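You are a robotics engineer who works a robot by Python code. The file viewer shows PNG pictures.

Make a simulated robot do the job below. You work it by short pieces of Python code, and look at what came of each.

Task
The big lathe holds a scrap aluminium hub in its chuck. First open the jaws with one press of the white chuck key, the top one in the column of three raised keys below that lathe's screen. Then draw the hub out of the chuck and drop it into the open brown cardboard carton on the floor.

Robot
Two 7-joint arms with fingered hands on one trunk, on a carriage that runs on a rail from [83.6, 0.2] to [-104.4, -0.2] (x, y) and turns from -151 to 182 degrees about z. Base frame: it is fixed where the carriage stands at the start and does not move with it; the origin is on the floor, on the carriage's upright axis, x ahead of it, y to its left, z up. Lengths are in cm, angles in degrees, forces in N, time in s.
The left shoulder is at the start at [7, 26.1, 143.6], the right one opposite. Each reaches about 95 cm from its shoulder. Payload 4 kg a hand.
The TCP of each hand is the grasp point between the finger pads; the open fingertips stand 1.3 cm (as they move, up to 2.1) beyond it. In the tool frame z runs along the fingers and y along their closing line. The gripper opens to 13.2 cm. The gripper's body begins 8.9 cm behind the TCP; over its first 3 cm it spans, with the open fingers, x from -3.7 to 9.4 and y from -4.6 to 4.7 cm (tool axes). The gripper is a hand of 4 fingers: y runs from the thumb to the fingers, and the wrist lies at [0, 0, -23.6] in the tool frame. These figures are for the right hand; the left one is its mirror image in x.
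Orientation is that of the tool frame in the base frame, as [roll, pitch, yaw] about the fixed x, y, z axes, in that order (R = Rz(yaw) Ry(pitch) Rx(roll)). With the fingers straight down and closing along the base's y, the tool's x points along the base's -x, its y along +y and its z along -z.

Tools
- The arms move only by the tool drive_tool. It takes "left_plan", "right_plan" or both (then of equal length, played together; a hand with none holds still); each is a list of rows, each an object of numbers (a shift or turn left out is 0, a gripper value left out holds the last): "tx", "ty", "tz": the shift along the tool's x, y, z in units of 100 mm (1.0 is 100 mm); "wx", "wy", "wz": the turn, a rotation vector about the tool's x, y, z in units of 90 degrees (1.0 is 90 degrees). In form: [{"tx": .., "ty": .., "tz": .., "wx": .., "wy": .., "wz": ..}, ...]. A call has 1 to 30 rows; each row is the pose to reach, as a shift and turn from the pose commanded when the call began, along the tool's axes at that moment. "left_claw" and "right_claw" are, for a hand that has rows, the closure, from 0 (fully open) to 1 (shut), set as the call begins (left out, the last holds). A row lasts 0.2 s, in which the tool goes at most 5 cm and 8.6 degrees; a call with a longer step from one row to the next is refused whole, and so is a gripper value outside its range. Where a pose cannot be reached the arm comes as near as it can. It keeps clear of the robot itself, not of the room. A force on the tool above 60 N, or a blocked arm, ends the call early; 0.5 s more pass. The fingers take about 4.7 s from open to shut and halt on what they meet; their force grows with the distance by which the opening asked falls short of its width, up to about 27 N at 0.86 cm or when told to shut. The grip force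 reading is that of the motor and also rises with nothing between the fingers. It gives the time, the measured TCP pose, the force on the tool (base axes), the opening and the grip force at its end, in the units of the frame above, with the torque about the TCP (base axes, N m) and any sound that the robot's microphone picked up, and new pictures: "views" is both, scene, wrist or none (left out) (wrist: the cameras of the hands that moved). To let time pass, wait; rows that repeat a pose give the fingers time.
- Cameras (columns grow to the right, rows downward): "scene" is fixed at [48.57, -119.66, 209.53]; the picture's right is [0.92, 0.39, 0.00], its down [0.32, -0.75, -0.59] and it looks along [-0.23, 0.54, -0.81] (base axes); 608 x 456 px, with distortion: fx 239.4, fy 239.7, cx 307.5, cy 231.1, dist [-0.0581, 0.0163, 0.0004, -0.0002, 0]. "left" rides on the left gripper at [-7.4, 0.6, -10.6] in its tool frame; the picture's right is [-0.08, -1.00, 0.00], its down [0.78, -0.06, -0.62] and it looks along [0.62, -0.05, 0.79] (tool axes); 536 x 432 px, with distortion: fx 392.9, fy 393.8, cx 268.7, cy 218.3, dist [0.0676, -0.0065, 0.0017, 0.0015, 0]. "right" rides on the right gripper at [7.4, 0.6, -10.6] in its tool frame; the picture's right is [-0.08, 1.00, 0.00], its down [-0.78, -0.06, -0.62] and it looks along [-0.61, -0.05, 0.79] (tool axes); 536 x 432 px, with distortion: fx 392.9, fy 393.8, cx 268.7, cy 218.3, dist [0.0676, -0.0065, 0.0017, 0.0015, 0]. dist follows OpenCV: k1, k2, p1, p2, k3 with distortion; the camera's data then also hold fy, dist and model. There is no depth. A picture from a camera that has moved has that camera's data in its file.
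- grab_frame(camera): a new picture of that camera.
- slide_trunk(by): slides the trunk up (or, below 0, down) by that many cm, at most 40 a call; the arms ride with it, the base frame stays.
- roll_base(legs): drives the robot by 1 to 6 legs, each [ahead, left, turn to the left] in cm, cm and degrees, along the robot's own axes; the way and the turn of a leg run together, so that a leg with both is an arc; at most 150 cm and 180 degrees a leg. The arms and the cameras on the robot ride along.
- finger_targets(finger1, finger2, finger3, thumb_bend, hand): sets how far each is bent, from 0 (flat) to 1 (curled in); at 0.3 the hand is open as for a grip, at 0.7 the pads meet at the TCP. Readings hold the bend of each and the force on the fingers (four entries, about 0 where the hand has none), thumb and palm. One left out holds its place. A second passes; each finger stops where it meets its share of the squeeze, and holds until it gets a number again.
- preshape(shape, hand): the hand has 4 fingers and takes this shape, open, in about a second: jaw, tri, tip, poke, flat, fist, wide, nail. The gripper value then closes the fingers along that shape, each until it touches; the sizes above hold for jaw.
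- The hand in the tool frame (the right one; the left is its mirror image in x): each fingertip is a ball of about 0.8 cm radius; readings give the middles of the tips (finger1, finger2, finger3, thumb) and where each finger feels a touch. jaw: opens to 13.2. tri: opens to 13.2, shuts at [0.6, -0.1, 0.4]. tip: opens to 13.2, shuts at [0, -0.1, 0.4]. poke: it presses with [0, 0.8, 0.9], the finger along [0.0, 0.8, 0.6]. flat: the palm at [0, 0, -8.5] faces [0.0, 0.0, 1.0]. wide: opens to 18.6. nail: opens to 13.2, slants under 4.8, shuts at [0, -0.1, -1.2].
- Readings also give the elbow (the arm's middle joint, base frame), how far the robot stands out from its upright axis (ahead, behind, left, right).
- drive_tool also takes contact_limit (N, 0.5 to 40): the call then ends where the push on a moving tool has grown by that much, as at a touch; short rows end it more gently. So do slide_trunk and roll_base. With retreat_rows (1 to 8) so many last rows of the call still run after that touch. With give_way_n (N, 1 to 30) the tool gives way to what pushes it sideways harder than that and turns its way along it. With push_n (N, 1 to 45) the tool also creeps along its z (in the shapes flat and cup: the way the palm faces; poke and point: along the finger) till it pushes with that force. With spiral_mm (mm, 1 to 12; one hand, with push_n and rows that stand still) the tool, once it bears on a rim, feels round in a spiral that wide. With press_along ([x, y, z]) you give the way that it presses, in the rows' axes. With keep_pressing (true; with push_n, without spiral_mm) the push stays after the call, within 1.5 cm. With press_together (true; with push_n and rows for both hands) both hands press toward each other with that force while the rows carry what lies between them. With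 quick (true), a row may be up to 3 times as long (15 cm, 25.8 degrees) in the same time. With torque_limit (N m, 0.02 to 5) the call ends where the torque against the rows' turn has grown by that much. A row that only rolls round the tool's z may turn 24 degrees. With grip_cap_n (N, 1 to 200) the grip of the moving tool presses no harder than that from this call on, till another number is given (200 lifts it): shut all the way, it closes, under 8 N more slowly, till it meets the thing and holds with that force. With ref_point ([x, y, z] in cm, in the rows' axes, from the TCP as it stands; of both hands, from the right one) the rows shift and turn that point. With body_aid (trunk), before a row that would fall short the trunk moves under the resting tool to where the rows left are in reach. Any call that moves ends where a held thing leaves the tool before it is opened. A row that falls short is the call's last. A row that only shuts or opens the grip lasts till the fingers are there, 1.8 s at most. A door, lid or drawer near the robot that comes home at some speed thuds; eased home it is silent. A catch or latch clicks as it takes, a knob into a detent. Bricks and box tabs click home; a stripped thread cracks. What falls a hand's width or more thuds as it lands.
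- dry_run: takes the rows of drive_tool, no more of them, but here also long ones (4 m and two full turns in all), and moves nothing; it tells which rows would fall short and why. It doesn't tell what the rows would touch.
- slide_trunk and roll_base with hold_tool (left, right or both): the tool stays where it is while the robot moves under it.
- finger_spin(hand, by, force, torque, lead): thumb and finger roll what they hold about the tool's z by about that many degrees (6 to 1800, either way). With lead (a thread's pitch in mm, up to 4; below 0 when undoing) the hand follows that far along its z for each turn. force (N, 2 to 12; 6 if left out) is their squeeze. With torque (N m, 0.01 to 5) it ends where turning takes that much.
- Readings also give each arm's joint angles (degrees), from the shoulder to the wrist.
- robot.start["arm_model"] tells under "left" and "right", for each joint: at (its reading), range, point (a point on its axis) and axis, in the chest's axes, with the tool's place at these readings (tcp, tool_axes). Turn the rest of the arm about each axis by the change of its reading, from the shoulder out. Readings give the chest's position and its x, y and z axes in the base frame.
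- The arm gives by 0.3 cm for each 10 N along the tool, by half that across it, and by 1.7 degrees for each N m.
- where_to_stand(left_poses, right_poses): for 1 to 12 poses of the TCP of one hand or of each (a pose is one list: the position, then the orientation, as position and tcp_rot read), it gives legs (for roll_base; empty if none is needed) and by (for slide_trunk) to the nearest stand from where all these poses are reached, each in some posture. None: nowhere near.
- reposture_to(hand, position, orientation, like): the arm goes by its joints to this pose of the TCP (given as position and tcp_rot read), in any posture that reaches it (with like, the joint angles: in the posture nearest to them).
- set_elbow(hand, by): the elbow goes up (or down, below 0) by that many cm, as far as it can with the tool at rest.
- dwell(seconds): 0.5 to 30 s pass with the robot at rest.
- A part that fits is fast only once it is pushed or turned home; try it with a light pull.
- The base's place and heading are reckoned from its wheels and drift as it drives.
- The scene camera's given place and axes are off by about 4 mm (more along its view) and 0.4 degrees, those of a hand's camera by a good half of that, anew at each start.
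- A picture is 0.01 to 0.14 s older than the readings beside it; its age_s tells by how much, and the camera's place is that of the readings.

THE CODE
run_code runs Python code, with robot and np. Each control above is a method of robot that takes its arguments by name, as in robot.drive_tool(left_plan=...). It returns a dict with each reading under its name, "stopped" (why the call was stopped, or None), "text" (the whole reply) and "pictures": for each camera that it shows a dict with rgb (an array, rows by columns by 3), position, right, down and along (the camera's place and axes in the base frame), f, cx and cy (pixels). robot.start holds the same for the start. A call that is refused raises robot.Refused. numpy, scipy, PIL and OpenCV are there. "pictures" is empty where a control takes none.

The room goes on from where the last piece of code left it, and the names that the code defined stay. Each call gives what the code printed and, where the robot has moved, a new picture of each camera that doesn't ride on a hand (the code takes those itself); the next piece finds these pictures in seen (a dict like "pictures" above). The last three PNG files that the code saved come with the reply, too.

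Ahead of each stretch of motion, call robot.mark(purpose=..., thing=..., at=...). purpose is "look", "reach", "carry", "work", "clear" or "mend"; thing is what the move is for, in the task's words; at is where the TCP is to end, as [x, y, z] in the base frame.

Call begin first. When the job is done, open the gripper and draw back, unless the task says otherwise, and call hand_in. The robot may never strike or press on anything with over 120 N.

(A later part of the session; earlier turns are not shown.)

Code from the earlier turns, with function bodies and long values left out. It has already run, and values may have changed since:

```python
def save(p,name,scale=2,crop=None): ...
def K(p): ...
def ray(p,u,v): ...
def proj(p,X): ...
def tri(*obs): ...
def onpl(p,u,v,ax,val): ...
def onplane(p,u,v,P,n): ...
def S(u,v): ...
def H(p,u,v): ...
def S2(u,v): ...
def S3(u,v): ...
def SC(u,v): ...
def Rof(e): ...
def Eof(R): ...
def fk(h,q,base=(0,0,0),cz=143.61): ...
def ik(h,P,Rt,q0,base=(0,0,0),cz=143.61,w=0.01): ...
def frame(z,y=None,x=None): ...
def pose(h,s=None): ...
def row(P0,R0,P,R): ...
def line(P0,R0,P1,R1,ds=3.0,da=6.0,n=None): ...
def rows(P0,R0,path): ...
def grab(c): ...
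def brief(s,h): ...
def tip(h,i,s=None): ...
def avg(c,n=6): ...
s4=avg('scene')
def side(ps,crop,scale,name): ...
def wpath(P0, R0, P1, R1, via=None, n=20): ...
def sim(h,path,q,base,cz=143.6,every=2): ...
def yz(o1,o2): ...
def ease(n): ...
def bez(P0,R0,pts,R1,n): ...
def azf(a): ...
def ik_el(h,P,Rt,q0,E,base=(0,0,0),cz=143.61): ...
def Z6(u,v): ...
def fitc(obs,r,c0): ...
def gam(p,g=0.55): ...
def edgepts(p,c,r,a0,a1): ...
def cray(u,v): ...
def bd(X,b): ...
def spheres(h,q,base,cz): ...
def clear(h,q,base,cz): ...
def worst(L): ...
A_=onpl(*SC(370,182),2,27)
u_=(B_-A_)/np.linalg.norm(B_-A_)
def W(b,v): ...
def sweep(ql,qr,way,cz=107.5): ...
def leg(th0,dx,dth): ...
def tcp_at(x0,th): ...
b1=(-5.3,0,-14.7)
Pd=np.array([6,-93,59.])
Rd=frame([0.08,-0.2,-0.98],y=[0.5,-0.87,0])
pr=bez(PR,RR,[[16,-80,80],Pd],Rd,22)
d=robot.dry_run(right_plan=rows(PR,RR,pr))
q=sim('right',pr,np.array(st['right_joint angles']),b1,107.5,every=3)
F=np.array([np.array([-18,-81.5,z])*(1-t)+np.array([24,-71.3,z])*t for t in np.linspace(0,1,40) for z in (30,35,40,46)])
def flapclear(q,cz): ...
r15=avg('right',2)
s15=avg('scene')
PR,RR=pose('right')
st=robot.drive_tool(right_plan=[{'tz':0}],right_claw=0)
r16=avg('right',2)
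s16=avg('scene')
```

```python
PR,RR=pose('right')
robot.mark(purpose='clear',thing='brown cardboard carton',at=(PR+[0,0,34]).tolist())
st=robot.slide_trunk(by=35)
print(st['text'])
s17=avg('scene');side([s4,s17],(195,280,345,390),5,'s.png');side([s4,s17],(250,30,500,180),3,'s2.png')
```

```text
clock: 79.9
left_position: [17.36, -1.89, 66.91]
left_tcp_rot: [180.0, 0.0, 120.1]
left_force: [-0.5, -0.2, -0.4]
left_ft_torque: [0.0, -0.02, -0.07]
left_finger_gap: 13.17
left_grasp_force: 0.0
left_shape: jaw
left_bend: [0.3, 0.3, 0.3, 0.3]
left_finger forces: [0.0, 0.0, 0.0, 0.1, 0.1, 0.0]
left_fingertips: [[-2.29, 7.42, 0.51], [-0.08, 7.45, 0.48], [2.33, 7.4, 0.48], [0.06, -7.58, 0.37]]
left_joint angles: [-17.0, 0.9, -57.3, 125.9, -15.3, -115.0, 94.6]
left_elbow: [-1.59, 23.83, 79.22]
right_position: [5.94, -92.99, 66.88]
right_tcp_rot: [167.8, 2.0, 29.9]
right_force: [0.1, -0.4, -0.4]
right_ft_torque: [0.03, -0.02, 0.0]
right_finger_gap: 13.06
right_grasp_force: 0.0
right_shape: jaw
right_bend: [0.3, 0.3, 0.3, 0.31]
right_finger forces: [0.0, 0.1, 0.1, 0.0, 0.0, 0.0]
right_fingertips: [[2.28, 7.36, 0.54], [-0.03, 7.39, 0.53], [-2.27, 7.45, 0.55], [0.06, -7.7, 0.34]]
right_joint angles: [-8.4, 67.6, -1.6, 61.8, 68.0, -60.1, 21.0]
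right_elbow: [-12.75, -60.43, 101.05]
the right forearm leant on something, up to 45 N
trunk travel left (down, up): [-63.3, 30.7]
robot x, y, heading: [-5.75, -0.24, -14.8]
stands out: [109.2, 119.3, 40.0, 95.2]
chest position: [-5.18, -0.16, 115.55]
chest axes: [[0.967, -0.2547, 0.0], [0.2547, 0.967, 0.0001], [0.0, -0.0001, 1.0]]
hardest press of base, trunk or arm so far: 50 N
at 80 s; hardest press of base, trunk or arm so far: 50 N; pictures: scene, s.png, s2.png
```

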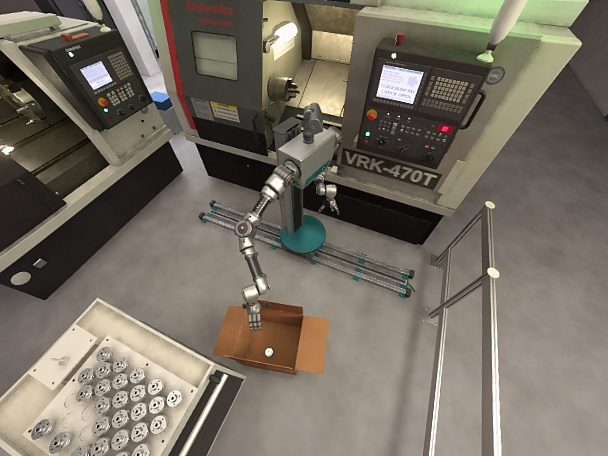

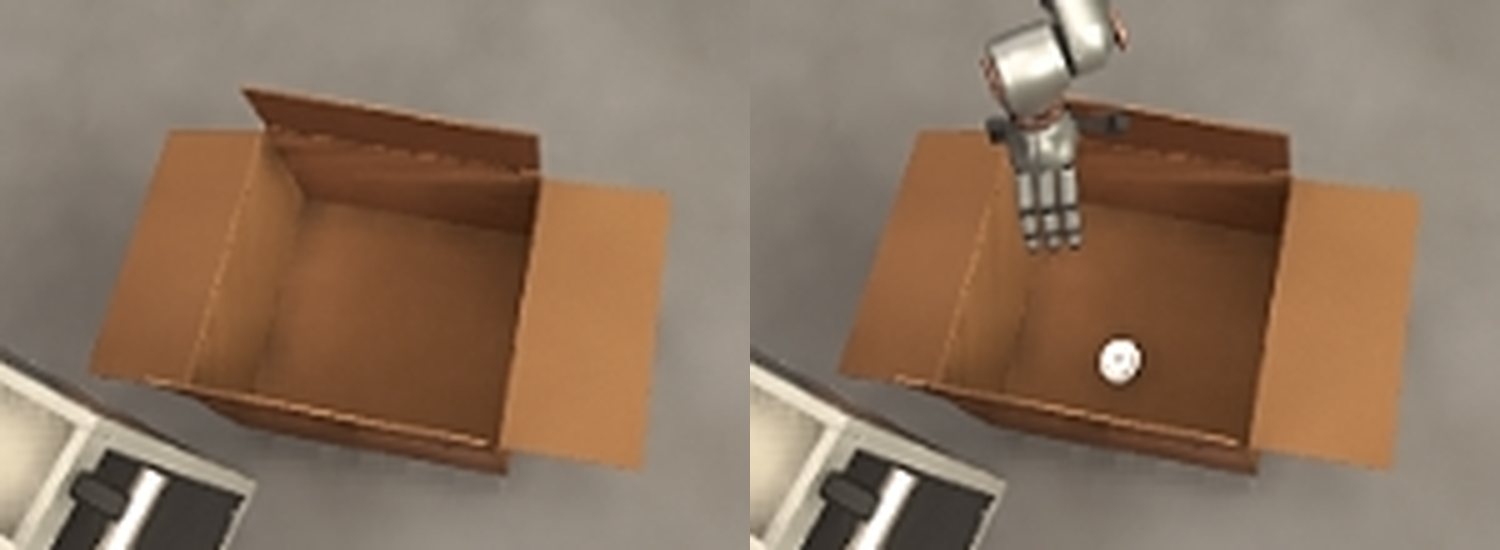

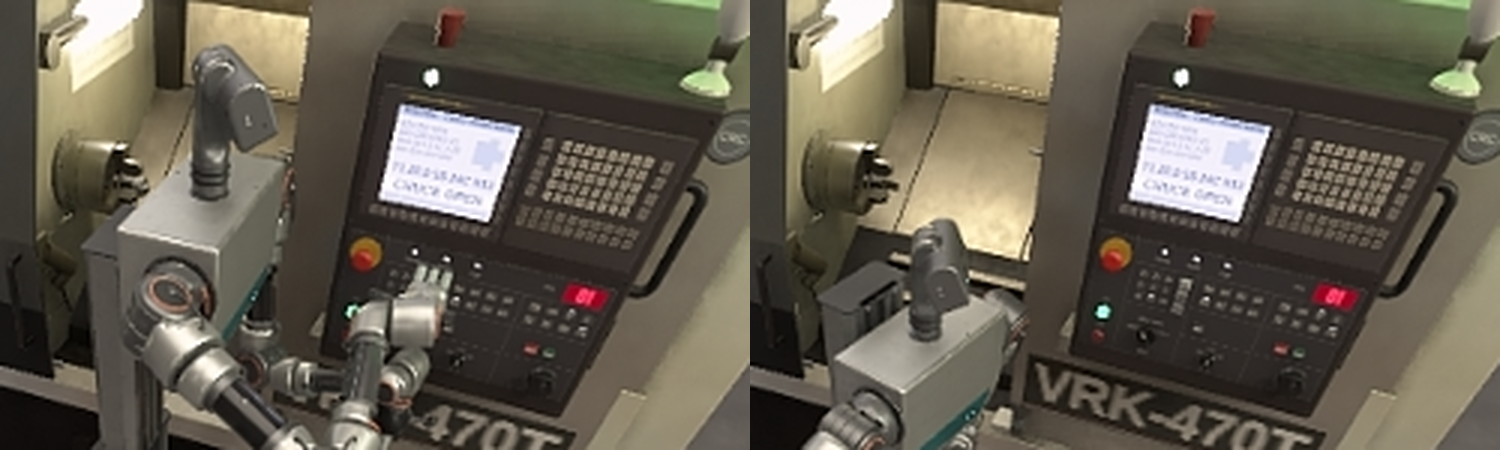

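Request:
hand_in()

```text
Handed in.
```

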